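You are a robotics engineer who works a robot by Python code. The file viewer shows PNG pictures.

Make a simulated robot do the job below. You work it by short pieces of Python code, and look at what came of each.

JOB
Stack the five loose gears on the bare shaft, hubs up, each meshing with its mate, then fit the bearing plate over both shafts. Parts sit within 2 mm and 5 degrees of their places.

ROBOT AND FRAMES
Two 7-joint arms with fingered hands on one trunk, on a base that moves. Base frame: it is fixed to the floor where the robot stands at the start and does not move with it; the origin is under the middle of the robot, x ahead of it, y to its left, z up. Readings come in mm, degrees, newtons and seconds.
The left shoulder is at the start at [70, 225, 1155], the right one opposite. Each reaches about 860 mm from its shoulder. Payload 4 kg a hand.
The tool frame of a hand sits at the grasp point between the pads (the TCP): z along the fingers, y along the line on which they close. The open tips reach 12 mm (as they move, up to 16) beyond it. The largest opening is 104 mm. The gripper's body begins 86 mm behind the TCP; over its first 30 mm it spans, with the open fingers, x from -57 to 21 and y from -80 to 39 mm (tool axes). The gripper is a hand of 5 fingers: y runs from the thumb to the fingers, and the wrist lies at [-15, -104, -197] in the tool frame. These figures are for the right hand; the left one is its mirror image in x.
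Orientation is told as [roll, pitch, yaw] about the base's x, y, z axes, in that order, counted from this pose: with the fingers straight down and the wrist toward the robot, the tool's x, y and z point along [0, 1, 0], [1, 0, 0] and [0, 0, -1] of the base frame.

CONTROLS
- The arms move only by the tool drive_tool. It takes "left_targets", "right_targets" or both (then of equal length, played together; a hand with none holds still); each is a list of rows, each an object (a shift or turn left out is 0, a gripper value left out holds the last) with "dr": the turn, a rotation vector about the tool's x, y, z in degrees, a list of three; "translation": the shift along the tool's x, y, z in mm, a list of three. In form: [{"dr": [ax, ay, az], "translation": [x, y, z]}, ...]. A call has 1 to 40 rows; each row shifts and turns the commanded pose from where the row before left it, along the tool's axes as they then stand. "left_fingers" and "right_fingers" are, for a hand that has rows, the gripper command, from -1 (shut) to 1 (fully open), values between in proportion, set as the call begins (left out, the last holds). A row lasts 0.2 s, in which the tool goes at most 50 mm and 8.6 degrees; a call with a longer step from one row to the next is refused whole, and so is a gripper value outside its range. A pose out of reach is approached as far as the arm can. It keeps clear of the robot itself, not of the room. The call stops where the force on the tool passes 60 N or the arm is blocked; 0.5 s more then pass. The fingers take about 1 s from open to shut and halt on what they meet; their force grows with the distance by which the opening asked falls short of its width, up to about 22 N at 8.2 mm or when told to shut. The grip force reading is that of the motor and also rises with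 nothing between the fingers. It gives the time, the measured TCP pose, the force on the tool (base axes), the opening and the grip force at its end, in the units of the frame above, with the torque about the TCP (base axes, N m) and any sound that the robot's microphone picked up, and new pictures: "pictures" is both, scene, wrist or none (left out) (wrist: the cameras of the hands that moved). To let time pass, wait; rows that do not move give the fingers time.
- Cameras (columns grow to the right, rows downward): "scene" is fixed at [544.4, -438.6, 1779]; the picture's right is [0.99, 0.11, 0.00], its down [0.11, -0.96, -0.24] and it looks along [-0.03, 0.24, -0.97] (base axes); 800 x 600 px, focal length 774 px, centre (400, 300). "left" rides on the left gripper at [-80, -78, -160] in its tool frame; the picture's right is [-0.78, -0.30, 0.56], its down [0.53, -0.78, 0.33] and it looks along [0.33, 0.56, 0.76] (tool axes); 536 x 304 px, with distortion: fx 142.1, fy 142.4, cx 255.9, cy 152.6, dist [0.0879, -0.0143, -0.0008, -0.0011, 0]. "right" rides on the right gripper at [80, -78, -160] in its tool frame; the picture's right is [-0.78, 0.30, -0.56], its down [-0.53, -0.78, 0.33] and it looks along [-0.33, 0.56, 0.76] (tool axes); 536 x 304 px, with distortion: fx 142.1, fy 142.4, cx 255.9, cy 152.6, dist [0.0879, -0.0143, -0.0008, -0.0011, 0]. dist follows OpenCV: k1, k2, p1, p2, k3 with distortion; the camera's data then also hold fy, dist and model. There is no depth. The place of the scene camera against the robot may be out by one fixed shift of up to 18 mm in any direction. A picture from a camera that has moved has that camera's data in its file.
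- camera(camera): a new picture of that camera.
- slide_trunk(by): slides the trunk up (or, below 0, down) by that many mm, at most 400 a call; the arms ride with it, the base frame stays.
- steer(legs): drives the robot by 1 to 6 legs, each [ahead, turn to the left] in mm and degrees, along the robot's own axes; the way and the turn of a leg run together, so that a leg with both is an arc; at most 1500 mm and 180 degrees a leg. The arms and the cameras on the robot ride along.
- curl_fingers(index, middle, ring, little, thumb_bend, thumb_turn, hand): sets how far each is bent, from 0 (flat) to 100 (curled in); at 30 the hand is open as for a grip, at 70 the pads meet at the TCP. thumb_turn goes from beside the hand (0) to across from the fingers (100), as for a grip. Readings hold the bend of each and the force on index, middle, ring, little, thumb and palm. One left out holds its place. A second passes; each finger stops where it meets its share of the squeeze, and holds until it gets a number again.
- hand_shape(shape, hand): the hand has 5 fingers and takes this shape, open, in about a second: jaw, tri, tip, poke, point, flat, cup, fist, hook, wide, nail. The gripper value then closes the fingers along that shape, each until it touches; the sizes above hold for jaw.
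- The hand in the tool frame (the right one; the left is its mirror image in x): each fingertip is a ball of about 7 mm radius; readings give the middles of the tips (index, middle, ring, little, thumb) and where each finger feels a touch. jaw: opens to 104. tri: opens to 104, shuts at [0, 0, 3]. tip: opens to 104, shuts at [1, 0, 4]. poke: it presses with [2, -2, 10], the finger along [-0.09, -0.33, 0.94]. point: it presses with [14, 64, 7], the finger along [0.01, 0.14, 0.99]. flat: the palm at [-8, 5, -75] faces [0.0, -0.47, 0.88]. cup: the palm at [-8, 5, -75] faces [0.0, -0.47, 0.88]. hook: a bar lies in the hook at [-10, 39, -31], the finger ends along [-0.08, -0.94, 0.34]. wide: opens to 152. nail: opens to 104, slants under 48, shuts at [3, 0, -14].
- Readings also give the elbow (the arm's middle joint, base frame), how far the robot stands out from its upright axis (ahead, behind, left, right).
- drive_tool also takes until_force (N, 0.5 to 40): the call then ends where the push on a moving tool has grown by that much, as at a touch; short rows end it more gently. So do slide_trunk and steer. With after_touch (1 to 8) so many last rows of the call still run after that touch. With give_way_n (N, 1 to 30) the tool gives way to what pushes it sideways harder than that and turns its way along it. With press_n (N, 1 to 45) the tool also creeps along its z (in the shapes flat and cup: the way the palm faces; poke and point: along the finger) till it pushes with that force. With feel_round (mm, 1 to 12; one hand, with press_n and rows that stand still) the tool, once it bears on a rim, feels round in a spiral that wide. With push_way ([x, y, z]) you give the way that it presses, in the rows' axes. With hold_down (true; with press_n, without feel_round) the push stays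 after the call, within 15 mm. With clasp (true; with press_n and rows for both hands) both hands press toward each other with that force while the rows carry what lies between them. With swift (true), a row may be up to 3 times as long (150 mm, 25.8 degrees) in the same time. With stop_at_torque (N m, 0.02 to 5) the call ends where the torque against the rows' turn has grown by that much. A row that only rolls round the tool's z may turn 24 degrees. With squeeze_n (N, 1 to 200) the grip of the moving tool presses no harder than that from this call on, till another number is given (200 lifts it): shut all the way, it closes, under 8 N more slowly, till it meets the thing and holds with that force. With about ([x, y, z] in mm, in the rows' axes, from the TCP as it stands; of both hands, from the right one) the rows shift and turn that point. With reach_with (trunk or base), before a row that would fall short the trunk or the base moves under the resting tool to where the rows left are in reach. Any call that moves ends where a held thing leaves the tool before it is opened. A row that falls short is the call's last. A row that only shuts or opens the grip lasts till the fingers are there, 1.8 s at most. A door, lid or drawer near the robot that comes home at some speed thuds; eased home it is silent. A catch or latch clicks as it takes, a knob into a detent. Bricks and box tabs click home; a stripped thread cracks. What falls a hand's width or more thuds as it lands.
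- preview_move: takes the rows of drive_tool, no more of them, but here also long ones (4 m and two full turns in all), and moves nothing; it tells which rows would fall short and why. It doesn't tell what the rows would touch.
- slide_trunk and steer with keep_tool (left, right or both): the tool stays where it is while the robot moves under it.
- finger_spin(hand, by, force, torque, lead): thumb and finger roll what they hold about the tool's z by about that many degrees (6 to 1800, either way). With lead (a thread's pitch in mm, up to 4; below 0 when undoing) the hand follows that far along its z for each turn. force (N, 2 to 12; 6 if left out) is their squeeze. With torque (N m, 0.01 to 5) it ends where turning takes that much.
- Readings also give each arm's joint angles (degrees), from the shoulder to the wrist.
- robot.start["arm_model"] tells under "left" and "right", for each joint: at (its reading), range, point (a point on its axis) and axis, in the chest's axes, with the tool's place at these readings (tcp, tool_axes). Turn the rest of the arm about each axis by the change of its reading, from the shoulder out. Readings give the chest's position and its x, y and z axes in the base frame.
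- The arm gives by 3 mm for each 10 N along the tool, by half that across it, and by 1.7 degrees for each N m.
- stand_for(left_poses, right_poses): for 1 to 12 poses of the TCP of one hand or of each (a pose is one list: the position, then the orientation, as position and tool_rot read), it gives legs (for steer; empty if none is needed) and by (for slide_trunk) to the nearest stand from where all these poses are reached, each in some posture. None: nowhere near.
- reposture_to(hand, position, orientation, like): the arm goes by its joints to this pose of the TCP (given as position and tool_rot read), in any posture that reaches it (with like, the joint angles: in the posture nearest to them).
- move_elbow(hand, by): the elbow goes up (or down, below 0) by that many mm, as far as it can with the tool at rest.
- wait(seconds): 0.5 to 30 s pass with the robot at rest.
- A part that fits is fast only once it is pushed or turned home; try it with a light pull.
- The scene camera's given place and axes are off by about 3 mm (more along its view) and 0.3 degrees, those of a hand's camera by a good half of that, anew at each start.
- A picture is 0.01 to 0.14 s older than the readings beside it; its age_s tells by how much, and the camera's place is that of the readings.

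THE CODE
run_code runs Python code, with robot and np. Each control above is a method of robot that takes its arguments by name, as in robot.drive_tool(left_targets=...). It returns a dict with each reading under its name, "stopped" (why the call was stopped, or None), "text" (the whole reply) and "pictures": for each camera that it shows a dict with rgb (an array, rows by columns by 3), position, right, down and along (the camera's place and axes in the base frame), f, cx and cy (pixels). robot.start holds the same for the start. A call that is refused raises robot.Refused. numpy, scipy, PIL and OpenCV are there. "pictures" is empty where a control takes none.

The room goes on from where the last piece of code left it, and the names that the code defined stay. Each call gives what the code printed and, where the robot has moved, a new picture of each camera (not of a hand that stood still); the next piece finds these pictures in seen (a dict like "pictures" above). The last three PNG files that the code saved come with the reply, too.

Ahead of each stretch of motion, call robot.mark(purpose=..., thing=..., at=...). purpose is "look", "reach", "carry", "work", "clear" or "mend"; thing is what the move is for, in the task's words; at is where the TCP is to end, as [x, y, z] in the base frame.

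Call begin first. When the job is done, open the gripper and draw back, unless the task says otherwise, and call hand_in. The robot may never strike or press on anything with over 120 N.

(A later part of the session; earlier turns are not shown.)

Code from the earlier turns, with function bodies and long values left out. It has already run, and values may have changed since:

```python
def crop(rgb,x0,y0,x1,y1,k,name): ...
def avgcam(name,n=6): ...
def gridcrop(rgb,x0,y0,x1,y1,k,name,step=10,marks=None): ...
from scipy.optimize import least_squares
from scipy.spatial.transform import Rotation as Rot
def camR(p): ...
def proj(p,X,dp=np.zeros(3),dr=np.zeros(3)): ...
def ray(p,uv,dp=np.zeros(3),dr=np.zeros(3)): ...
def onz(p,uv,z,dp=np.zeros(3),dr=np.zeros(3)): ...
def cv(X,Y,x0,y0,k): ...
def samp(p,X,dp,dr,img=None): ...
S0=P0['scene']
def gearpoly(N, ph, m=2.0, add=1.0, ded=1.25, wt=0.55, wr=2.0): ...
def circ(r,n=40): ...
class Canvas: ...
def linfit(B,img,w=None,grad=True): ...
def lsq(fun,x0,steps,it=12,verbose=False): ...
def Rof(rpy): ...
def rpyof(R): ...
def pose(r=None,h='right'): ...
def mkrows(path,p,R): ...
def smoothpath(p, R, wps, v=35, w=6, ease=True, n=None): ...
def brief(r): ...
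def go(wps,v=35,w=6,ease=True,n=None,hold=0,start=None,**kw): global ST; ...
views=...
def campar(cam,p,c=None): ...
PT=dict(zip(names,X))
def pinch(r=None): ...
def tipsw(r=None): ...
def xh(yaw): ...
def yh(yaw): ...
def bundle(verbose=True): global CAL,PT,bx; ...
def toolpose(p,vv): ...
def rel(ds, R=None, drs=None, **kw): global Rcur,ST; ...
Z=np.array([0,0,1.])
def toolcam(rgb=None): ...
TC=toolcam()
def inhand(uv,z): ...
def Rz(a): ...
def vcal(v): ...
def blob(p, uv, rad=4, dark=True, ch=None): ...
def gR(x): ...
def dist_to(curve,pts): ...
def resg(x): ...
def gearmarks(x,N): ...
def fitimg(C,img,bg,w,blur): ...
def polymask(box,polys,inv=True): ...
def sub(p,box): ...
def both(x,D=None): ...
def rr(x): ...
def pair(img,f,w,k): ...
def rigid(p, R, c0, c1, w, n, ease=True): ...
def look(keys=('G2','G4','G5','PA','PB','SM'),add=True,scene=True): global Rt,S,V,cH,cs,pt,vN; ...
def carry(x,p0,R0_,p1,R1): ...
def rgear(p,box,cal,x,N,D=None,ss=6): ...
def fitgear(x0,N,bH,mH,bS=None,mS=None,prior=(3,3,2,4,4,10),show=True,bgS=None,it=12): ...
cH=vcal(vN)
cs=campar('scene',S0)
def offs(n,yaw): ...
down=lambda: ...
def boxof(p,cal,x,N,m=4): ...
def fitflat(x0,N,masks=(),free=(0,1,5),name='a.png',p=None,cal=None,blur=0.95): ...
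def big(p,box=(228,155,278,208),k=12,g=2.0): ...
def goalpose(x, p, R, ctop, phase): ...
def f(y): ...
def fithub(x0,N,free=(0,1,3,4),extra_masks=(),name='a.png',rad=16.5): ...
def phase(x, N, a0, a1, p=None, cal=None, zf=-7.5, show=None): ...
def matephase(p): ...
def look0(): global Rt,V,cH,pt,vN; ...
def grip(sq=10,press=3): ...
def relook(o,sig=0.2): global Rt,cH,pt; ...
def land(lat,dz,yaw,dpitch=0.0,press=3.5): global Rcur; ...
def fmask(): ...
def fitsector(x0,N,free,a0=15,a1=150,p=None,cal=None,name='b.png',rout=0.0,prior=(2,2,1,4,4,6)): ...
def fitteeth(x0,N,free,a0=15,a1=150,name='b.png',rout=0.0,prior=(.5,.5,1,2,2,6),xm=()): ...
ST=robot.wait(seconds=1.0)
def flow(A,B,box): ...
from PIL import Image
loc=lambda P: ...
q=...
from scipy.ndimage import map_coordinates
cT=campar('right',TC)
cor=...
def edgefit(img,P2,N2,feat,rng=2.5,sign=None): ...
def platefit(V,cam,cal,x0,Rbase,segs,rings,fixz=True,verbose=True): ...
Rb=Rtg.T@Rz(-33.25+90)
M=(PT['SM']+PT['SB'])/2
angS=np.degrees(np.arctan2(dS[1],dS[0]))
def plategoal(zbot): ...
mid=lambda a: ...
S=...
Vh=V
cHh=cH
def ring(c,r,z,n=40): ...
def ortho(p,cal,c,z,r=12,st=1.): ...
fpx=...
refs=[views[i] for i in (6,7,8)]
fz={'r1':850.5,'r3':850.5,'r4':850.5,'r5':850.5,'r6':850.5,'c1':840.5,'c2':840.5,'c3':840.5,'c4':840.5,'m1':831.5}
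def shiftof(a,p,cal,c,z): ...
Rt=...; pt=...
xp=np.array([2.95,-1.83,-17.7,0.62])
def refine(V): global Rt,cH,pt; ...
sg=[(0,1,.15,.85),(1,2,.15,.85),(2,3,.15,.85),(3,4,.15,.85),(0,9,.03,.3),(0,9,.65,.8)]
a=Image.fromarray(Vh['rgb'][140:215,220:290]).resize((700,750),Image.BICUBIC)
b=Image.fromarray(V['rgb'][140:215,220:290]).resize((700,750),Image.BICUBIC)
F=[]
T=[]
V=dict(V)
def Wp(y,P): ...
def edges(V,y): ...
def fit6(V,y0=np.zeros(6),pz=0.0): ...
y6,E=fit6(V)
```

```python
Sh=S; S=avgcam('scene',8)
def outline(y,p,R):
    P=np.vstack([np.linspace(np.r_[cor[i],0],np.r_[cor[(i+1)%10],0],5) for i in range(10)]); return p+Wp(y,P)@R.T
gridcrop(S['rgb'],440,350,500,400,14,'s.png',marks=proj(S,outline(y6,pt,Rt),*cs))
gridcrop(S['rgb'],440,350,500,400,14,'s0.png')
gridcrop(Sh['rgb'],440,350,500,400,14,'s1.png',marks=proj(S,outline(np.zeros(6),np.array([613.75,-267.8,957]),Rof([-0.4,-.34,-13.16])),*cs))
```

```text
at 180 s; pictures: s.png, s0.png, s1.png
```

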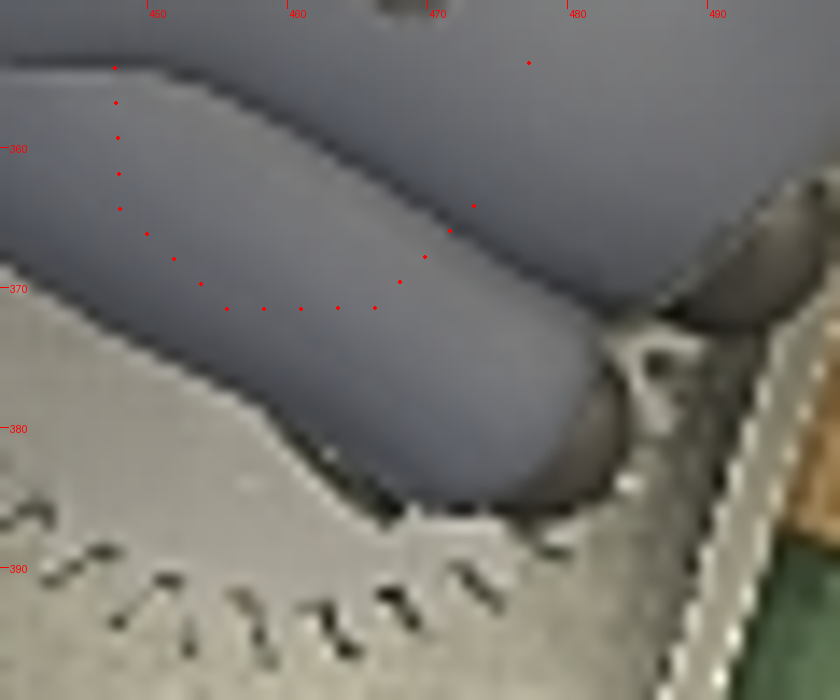

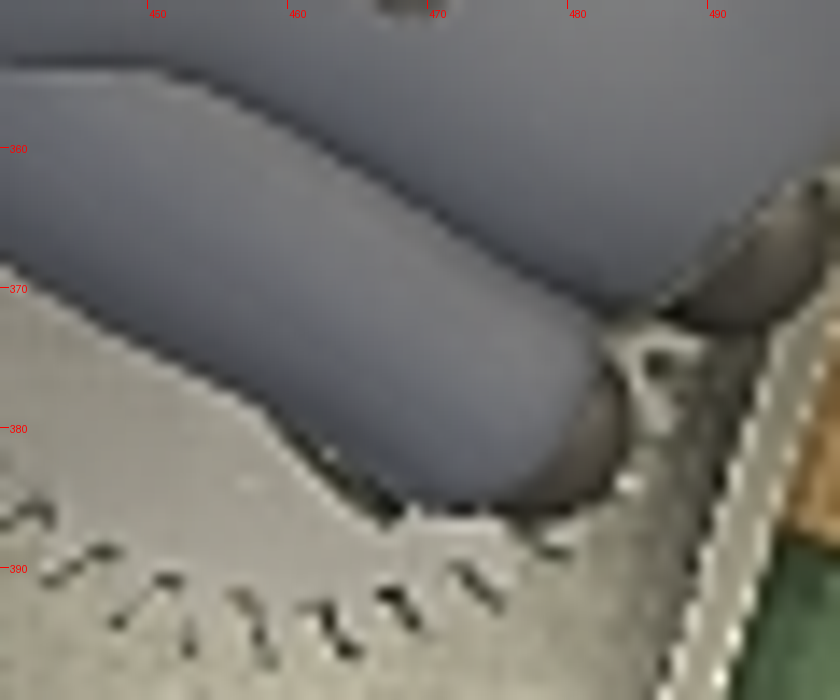

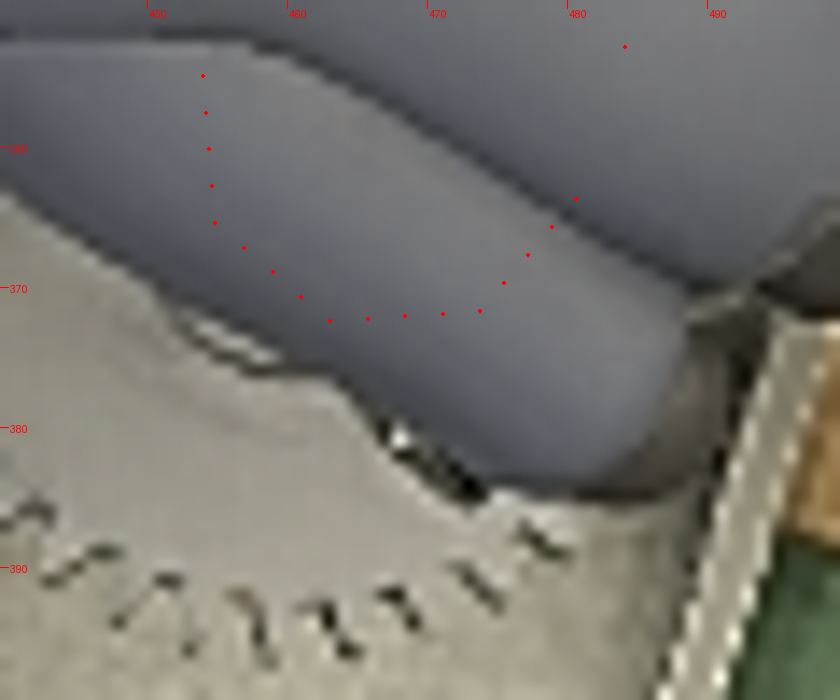

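```python
robot.mark(purpose='work',thing='bearing plate',at=[610,-266,923.5])
cA=np.r_[PT['SM'][:2],943.]
w1=2.5*Z; d1,r1=rigid(pt,Rt,cA,cA,w1,2,False)
p1=pt+d1.sum(0); w2=4.2*yh(angS-90)
d2,r2=rigid(p1,Rt,cA,cA,w2,4,False)
print(d1.sum(0),d2.sum(0))
Rcur=Rt
r=rel(list(d1)+list(d2),drs=r1+r2,until_force=3.5)
print(ST['right_touch'])
look0(); refine(V); Rcur=Rt
y6,E=fit6(V,y6)
gridcrop(V['rgb'],220,140,290,205,13,'h.png',marks=E)
```

```text
[ 1.22 -0.15  0.  ] [ 0.12  0.53 -2.03]
t 181.2 stop: None pos [609.8, -265.1, 935.3] rot [4.1, -0.5, -11.1] F [-0.7, 1.4, -0.9] T [-0.02, 0.0, -0.04] w 24.4 g 16.2
  tips [2.1, 19.1, -13.7] [2.8, -21.0, -13.9] ff [13.6, 0.1, 0.1, 0.0, 14.5, 0.0] J [51.0, 43.8, -39.2, 102.0, 39.4, -86.8, 47.8]
  > right_touch: [[0.0, 14.0, -10.0], -, -, -, [1.2, -16.0, -11.5]]
  > right joints allow a turn about the tool's z of: [150.0, -140.0]
[[0.0, 14.0, -10.0], None, None, None, [1.2, -16.0, -11.5]]
tool [ 610.4  -265.64  934.97] [  4.07  -0.45 -11.05]
8 refined [ 610.38 -265.74  935.46] [  4.01  -0.42 -11.07]
y [-0.16  0.76  0.71 -1.13  9.41 -2.39] sd [0.29 0.36 0.49 0.8  0.93 0.49]
A top [0.09 0.35 5.52] bottom [ 0.14 -0.6  -4.74]
B top [0.   0.48 9.99] bottom [ 0.05 -0.47 -0.27]
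at 181 s; pictures: scene, right, h.png
```

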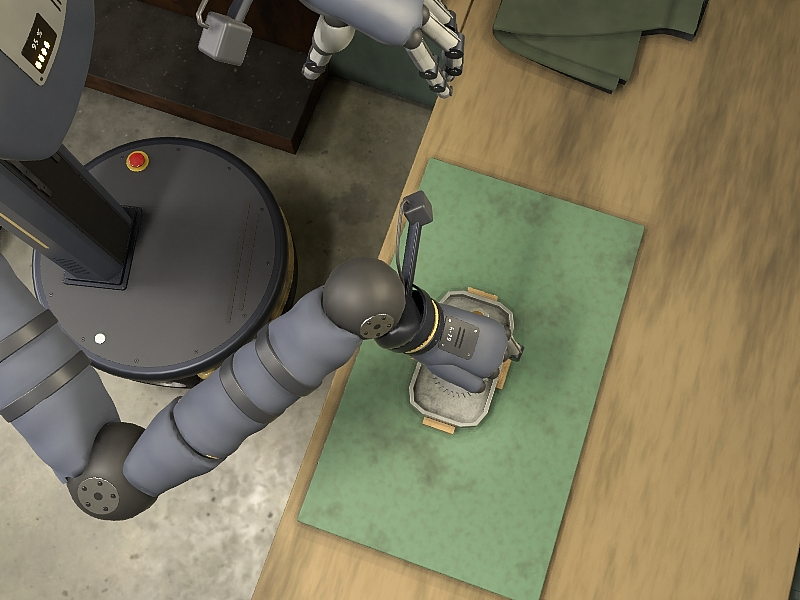

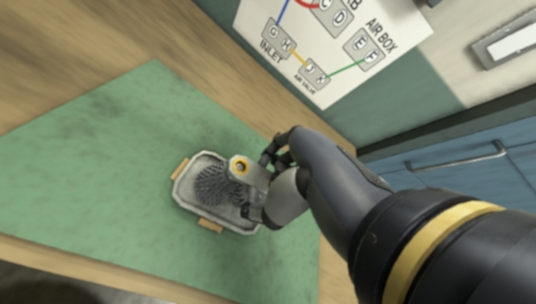

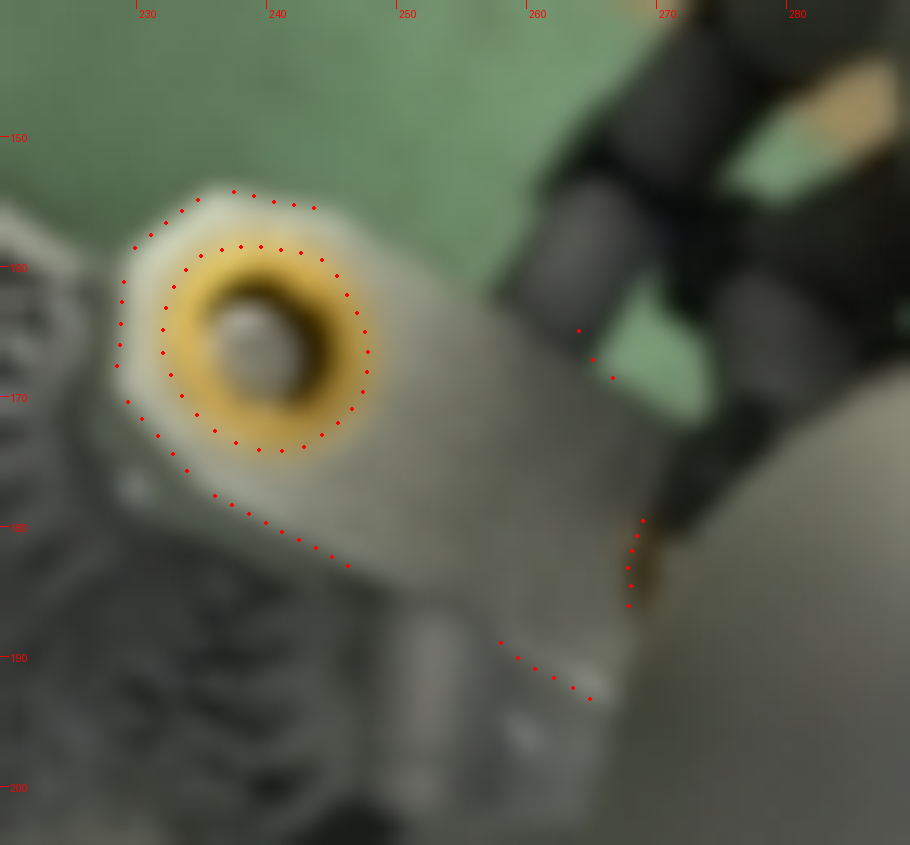

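```python
def sample(n=6):
    F=[];T=[];ff=[];tc=[]
    for i in range(n):
        q=robot.wait(seconds=0.5); F.append(q['right_mean force']); T.append(q['right_wrist_torque']); ff.append(q['right_finger forces']); tc.append([q['right_touch'][0],q['right_touch'][4]])
    print('F',np.mean(F,0).round(2),'+-',(np.std(F,0)/n**.5).round(2),'T',(np.mean(T,0)*1000).round(0),'+-',(np.std(T,0)/n**.5*1000).round(0),'ff',np.mean(ff,0).round(2),'touch',np.mean(tc,0).round(1).tolist(),q['right_position'],q['right_fingertips'][0],q['right_fingertips'][4])
    return q
q=sample(5)
```

```text
F [-1.03  2.42  0.4 ] +- [0.06 0.1  0.09] T [-52.   0. -32.] +- [ 7. 10. 11.] ff [13.44  0.04  0.    0.06 14.88  0.02] touch [[0.3, 14.1, -10.1], [1.0, -16.0, -10.2]] [609.9, -265.2, 935.3] [2.1, 19.1, -13.7] [2.8, -21.0, -13.9]
at 184 s; pictures: scene
```

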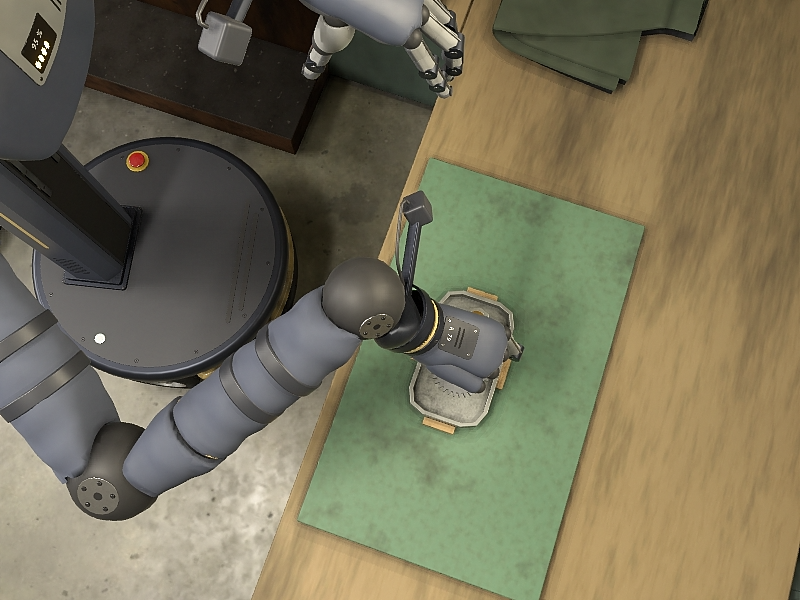

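```python
ys=angS-90
lat=0.65*xh(ys)-0.4*yh(ys)
steps=[lat-0.3*Z]+[-1*Z]*4+[-1.5*Z]*4+[-1*Z]*4
drs=[-0.9*Z]+[0*Z]*(len(steps)-1)
Rcur=Rt
r=rel(steps,drs=drs,until_force=5)
print(ST['right_touch'])
look0(); refine(V); Rcur=Rt
y6,E=fit6(V,y6)
gridcrop(V['rgb'],220,140,290,205,13,'h.png',marks=E)
```

```text
t 186.7 stop: stopped in row 12 (right hand): the force on the tool changed by as much as was asked; the commanded pose now lies on the row's line, as far along as the tool got pos [610.6, -265.0, 925.3] rot [3.9, -0.5, -12.0] F [-0.7, 0.7, 1.5] T [0.01, 0.04, -0.03] w 24.5 g 16.2
  tips [2.1, 19.1, -13.7] [2.2, -21.3, -13.8] ff [14.1, 0.0, 0.1, 0.0, 14.8, 0.1] J [49.9, 43.6, -39.6, 102.0, 38.0, -86.2, 48.9]
  > right_touch: [[-2.3, 14.5, -9.6], -, -, -, [0.6, -15.9, -10.6]]
  > right joints allow a turn about the tool's z of: [150.0, -150.0]
  > stopped in row 12 (right hand): the force on the tool changed by as much as was asked; the commanded pose now lies on the row's line, as far along as the tool got
[[-2.3, 14.5, -9.6], None, None, None, [0.6, -15.9, -10.6]]
tool [ 610.58 -264.91  924.45] [  3.88  -0.47 -11.95]
8 refined [ 610.38 -265.18  925.24] [  3.82  -0.45 -12.02]
y [-0.53 -0.18  0.59 -4.77  4.98 -1.38] sd [0.32 0.39 0.46 1.07 0.79 0.41]
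A top [ 0.37  0.09 -2.77] bottom [  1.22  -0.25 -13.03]
B top [ 0.22  0.04 -2.02] bottom [  1.07  -0.3  -12.28]
at 187 s; pictures: scene, right, h.png
```

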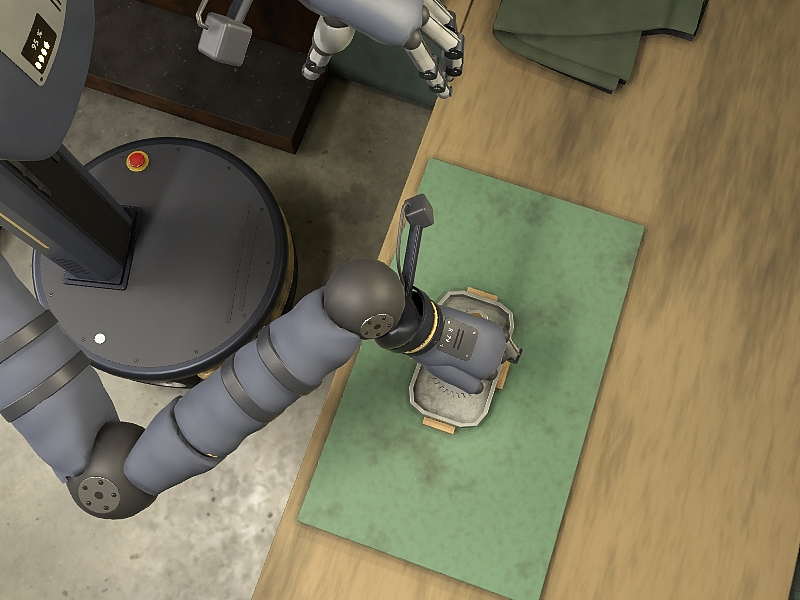

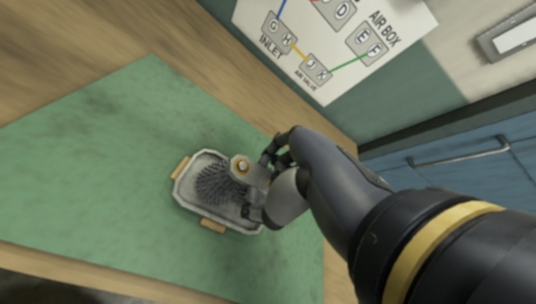

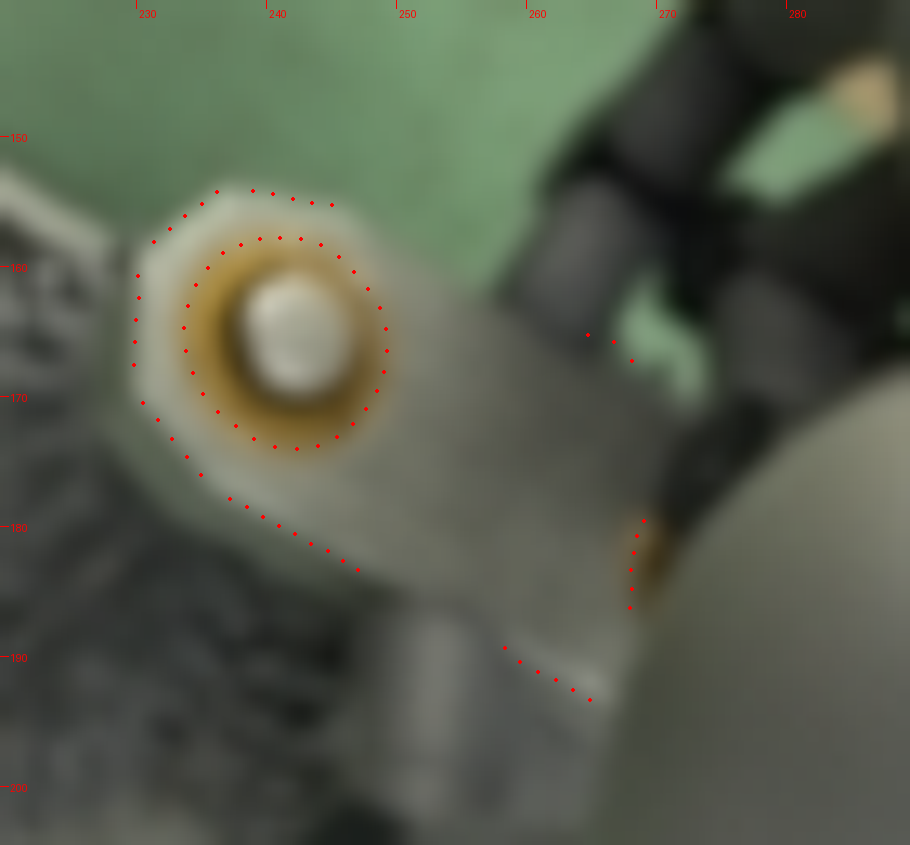

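```python
z0=ST['right_position'][2]
r=rel([0*Z]*5,press_n=8,push_way=down())
print(ST['right_touch'])
look0(); refine(V); Rcur=Rt
y6,E=fit6(V,y6)
gridcrop(V['rgb'],220,140,290,205,13,'h.png',marks=proj(V,ring(PT['SM'],4.5,945.8,14),*cH))
```

```text
t 188.0 stop: None pos [610.2, -265.0, 925.5] rot [3.9, -0.8, -12.2] F [-2.8, -1.2, 6.8] T [0.0, 0.01, -0.04] w 24.9 g 16.6
  tips [2.1, 19.1, -13.7] [1.3, -20.8, -14.6] ff [15.4, 0.1, 0.0, 0.1, 18.4, 0.0] J [49.7, 43.5, -39.5, 101.9, 37.7, -85.8, 49.0]
  > left_mean force: [0.04, 0.06, 0.09]
  > right_mean force: [-2.37, -0.05, 5.07]
  > right_touch: [[-0.7, 14.0, -9.5], -, -, -, [-0.3, -15.6, -9.9]]
  > right joints allow a turn about the tool's z of: [150.0, -150.0]
[[-0.7, 14.0, -9.5], None, None, None, [-0.3, -15.6, -9.9]]
tool [ 611.24 -265.71  924.17] [  3.95  -0.77 -12.06]
8 refined [ 610.52 -265.18  924.85] [  3.9   -0.68 -12.1 ]
y [-0.64 -0.22  1.   -5.35  5.57 -1.82] sd [0.34 0.39 0.5  1.04 0.87 0.44]
A top [ 0.66 -0.03 -3.  ] bottom [  1.63  -0.49 -13.25]
B top [ 0.02  0.04 -1.85] bottom [  0.99  -0.42 -12.1 ]
at 188 s; pictures: scene, h.png
```

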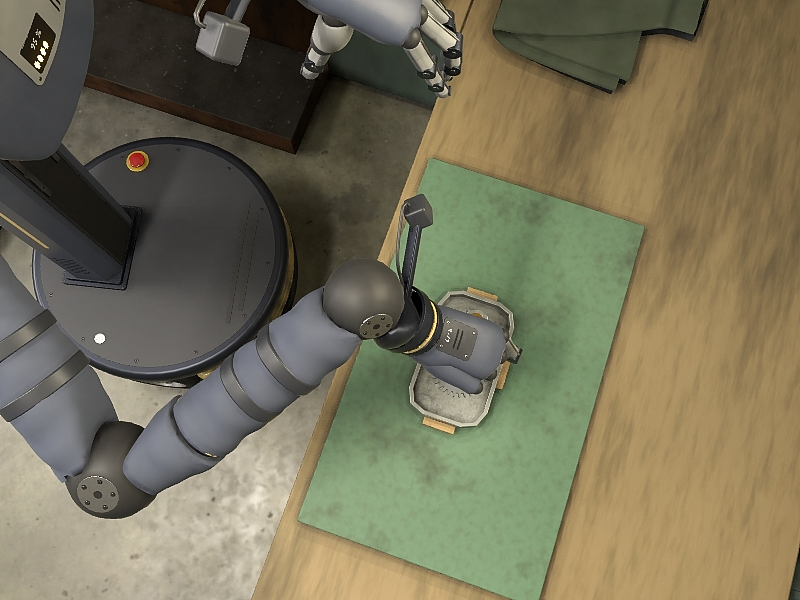

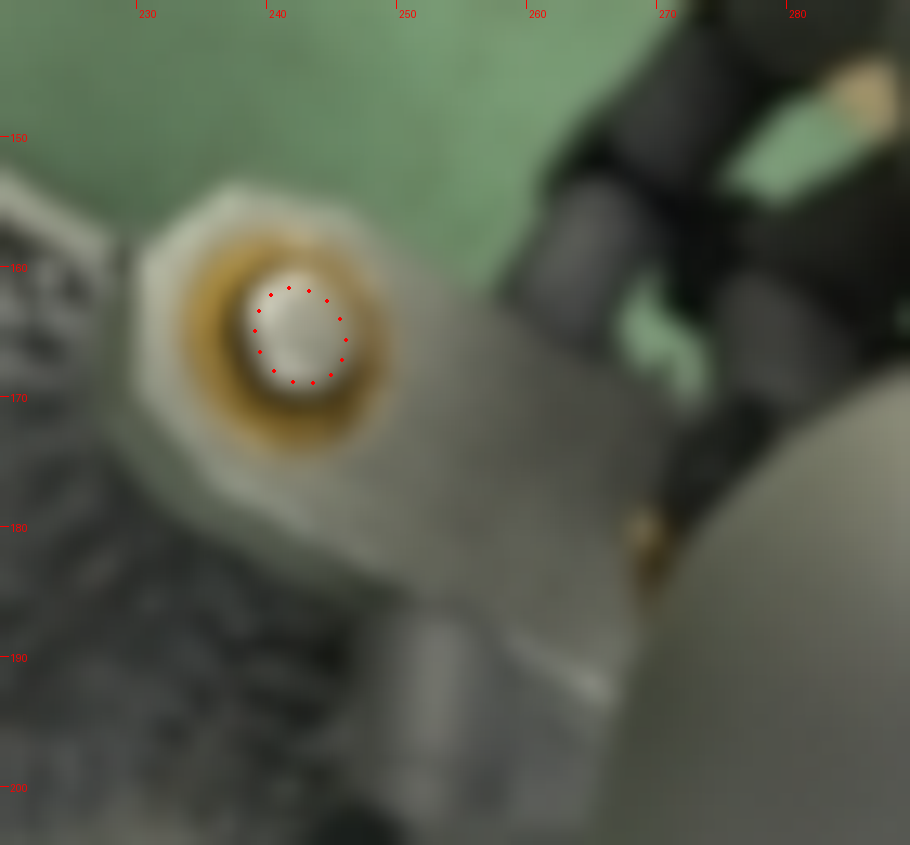

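```python
from PIL import ImageDraw
def sideview(p,cal,C,name=None,k=16):
    # resample onto the vertical plane through the shaft that faces the camera
    o=p['position']+cal[0]; d=(C-o)[:2]; d/=np.linalg.norm(d); t=np.array([d[1],-d[0],0])
    u=np.arange(-16,16,1/k); z=np.arange(962,905,-1/k); U,Zz=np.meshgrid(u,z)
    P=np.c_[C[0]+U.ravel()*t[0],C[1]+U.ravel()*t[1],Zz.ravel()]; uv=proj(p,P,*cal)
    im=np.stack([map_coordinates(p['rgb'][...,c].astype(float),[uv[:,1],uv[:,0]],order=3).reshape(U.shape) for c in range(3)],-1)
    I=Image.fromarray(np.clip(im*1.3,0,255).astype(np.uint8)); D=ImageDraw.Draw(I)
    for zz in (945.8,932.7,930.7): 
        y=(962-zz)*k; D.line([(0,y),(90,y)],fill=(255,0,0)); D.line([(32*k-90,y),(32*k,y)],fill=(255,0,0)); D.text((2,y-11),str(zz),fill=(255,255,0))
    print('elev',np.degrees(np.arctan2(o[2]-C[2],np.linalg.norm((C-o)[:2]))).round(0),'dist',np.linalg.norm(C-o).round(0))
    return np.array(I)
for nm in ('SM','SB'):
    Image.fromarray(np.hstack([sideview(views[i]['p'],vcal(views[i]),PT[nm]) for i in (4,5,9)])).save(nm+'.png')
```

```text
elev 29.0 dist 212.0
elev 22.0 dist 201.0
elev 42.0 dist 140.0
elev 25.0 dist 237.0
elev 19.0 dist 227.0
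elev 43.0 dist 138.0
at 188 s; pictures: SM.png, SB.png
```

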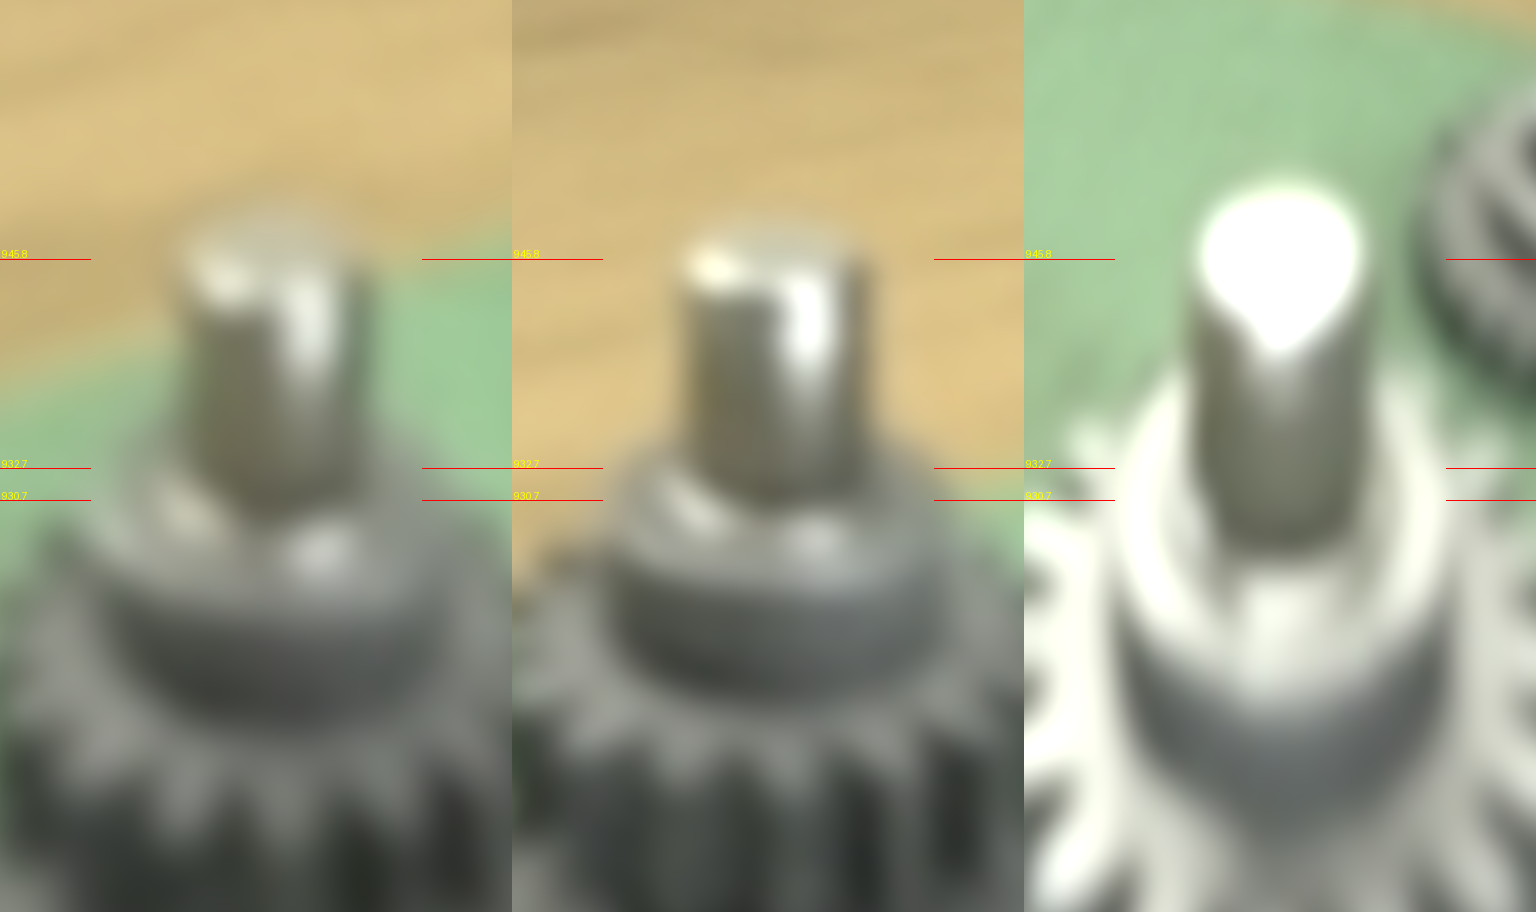

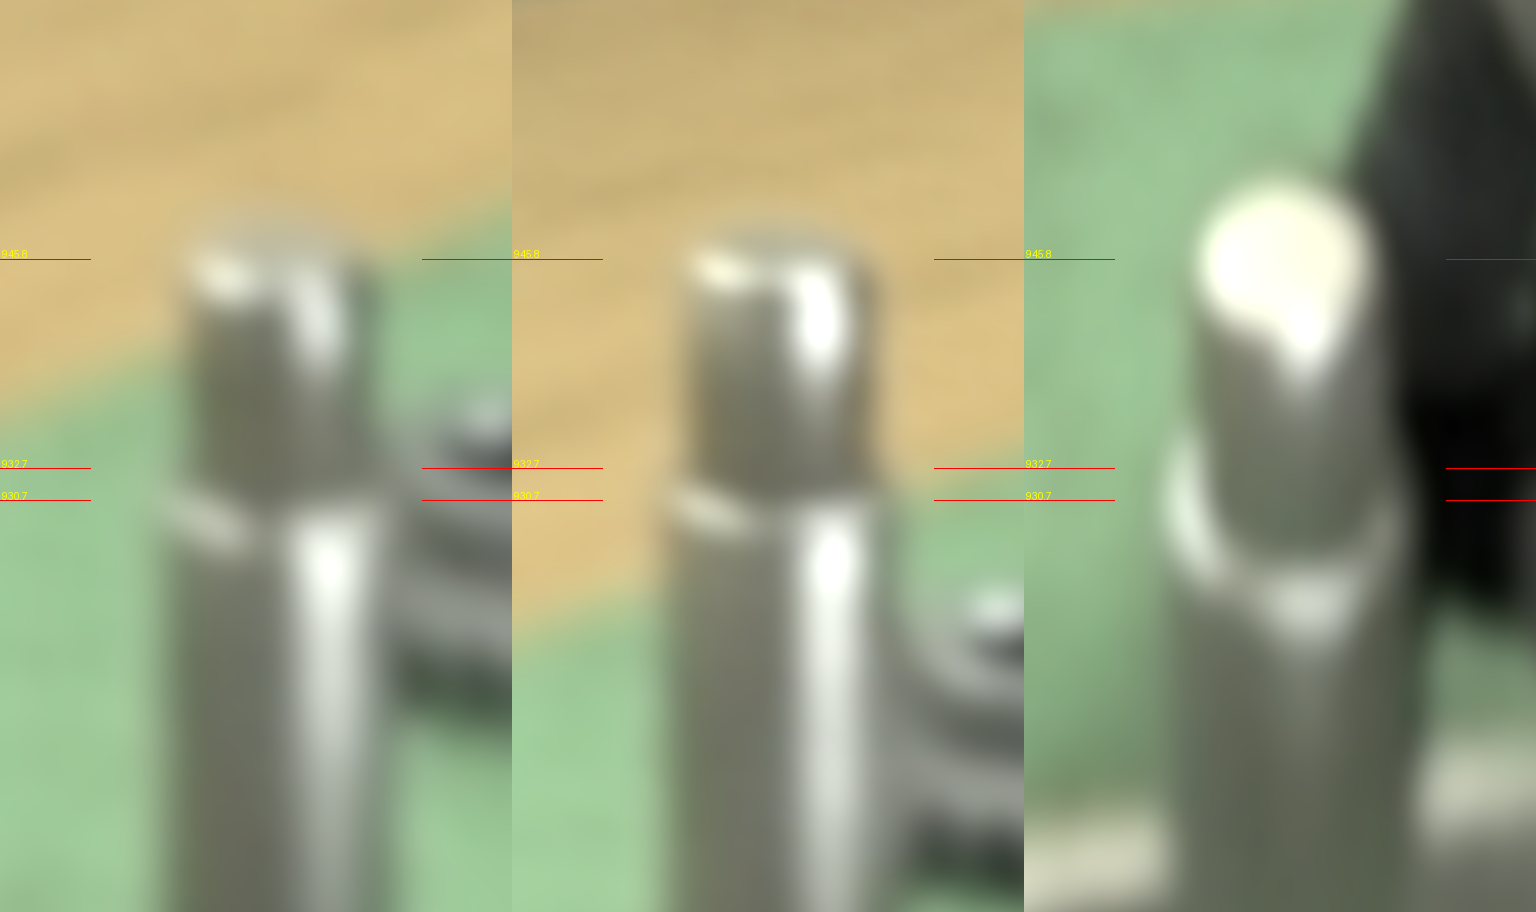

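```python
robot.mark(purpose='clear',thing='bearing plate',at=[598,-312,975])
Rcur=Rt; b=-xh(ys)
steps=[1.2*Z,0.3*Z,2*Z,7*Z,12*Z+1*b,12*Z+8*b,9*Z+18*b,6*Z+20*b]
drs=[0*Z]*4+[-1.0*yh(ys)]*4
r=rel(steps,drs=drs,right_fingers=-0.21)
look0(); refine(V); Rcur=Rt; S=avgcam('scene',6)
def plate_at(zb):
    P=np.vstack([np.linspace(np.r_[cor[i],0],np.r_[cor[(i+1)%10],0],4) for i in range(10)])
    return np.r_[M[:2],zb+10.]+P@Rz(angS).T
gridcrop(V['rgb'],160,125,270,225,9,'h.png',marks=proj(V,np.r_[plate_at(932.6),[PT['SM'],PT['SB']]],*cH))
gridcrop(V['rgb'],160,125,270,225,9,'h0.png')
gridcrop(S['rgb'],425,280,535,400,8,'s.png')
```

```text
t 190.1 stop: None pos [600.9, -311.3, 968.3] rot [0.1, -0.1, -12.1] F [0.7, -0.3, -0.4] T [0.0, 0.04, -0.02] w 41.6 g 0.0
  tips [1.6, 26.3, -14.7] [2.3, -29.5, -15.3] ff [0.0, 0.1, 0.1, 0.0, 0.1, 0.0] J [53.6, 48.1, -36.7, 102.6, 42.4, -91.2, 43.3]
  > right joints allow a turn about the tool's z of: [150.0, -140.0]
tool [ 600.48 -311.81  967.99] [  0.19  -0.1  -11.99]
8 refined [ 599.6  -311.86  968.1 ] [  0.16  -0.04 -11.94]
at 190 s; pictures: scene, right, h.png, h0.png, s.png
```

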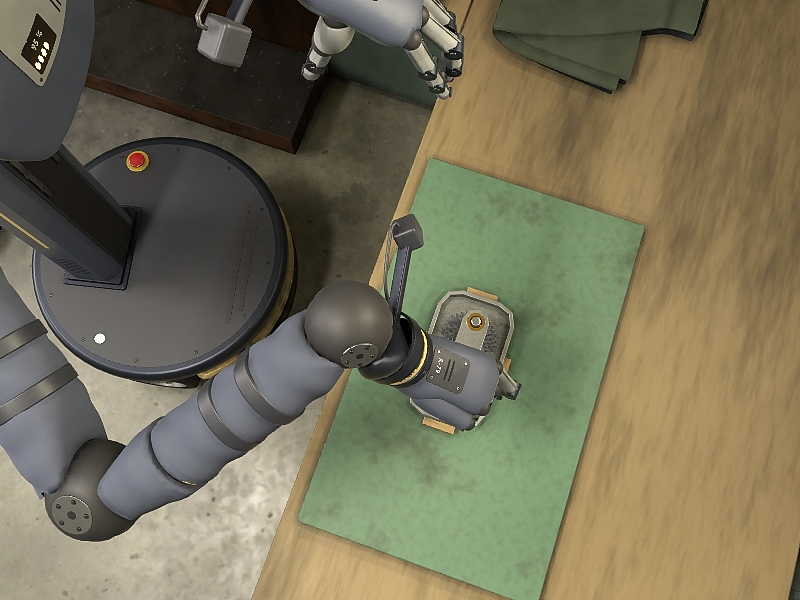

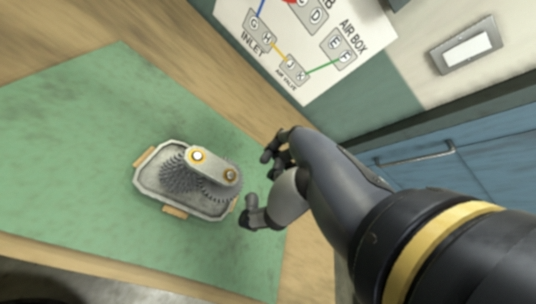

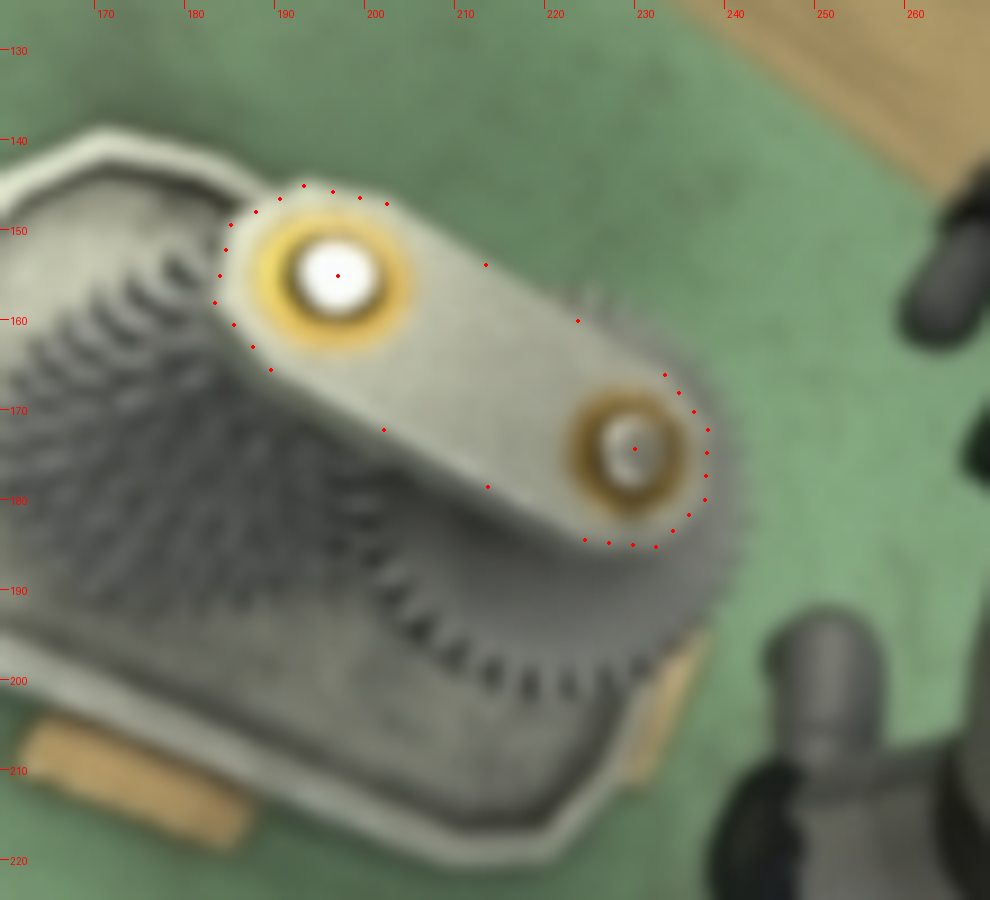

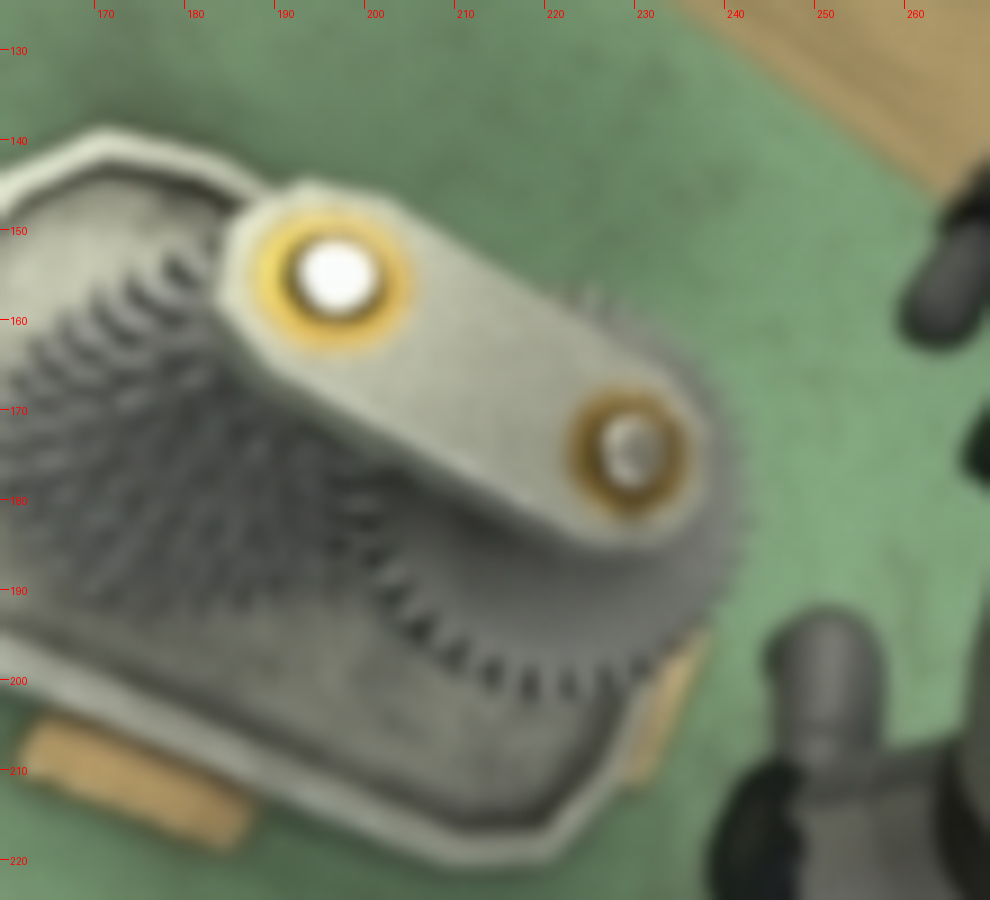

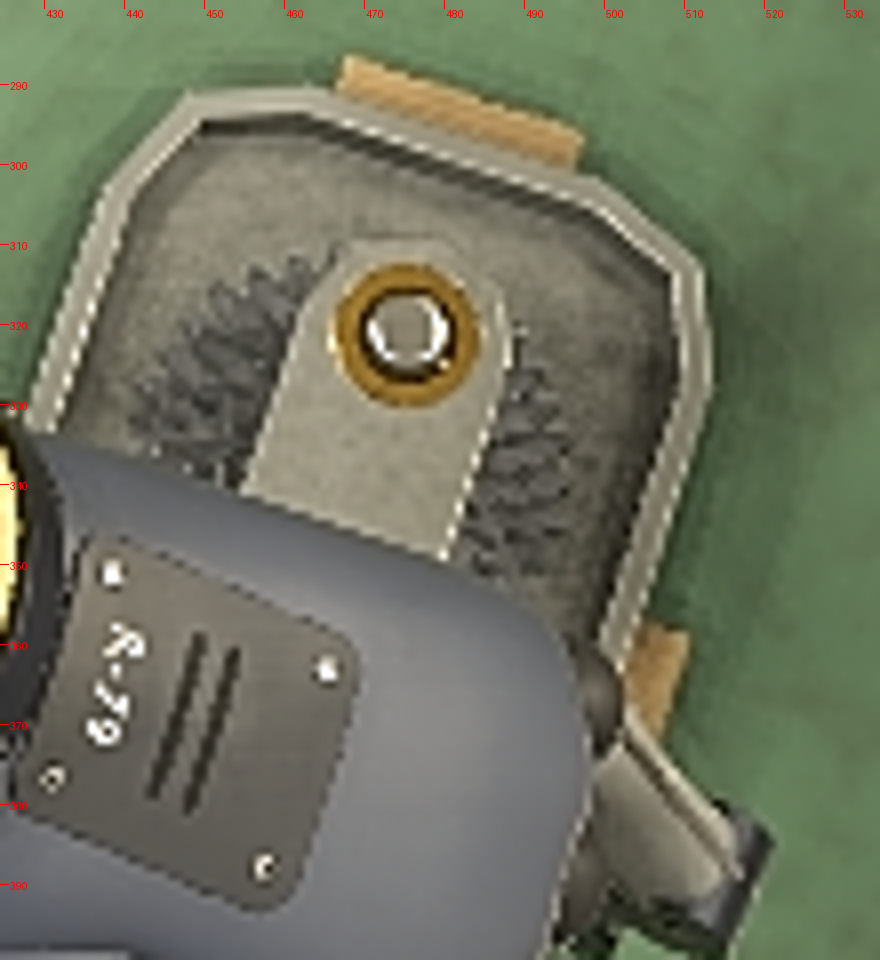

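```python
end=np.array([490,-390,1020.])
wps=[(np.array([570,-338,992.]),Rof([0,0,-10])),(end,Rof([0,0,-5]))]
rows=mkrows(smoothpath(pt,Rt,wps,30,6,True,None),pt,Rt)
pv=robot.preview_move(right_targets=rows); print(pv['text'][:200],len(rows))
if pv['text'].startswith('every row'):
    robot.mark(purpose='clear',thing='bearing plate',at=end.tolist())
    r=go(wps,v=30,start=(pt,Rt),right_fingers=1)
    look0(); S=avgcam('scene',8)
    gridcrop(S['rgb'],400,280,525,440,7,'s.png',marks=proj(S,np.r_[plate_at(932.6),[PT['SM'],PT['SB']]],*cs))
    u=proj(V,np.r_[M[:2],900.],*cH)[0].astype(int)
    gridcrop(V['rgb'],u[0]-55,u[1]-50,u[0]+55,u[1]+50,9,'h.png')
    Image.fromarray(np.hstack([S0['rgb'][130:600,280:660],S['rgb'][130:600,280:660]])).resize((1520,940),Image.LANCZOS).save('cmp.png')
```

```text
every row is in reach
right fingertips at the last pose, as now bent (base frame): [[518.0, -390.0, 1035.0], [487.0, -398.0, 1068.0], [482.0, -413.0, 1077.0], [479.0, -424.0, 1083.0], [463.0, -385.0,  7
t 191.9 stop: None pos [492.2, -389.2, 1021.1] rot [-0.2, -0.3, -5.0] F [-1.1, -0.8, 0.1] T [-0.04, -0.02, 0.02] w 103.4 g 0.2
  tips [0.3, 57.9, 2.4] [0.4, -58.7, 2.0] ff [0.0, 0.1, 0.0, 0.0, 0.1, 0.1] J [41.1, 76.0, -21.4, 118.0, 66.7, -83.5, 36.9]
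  > right joints allow a turn about the tool's z of: [140.0, -190.0]
tool [ 492.17 -389.79 1020.91] [-0.16 -0.29 -4.98]
at 192 s; pictures: scene, right, s.png, h.png, cmp.png
```

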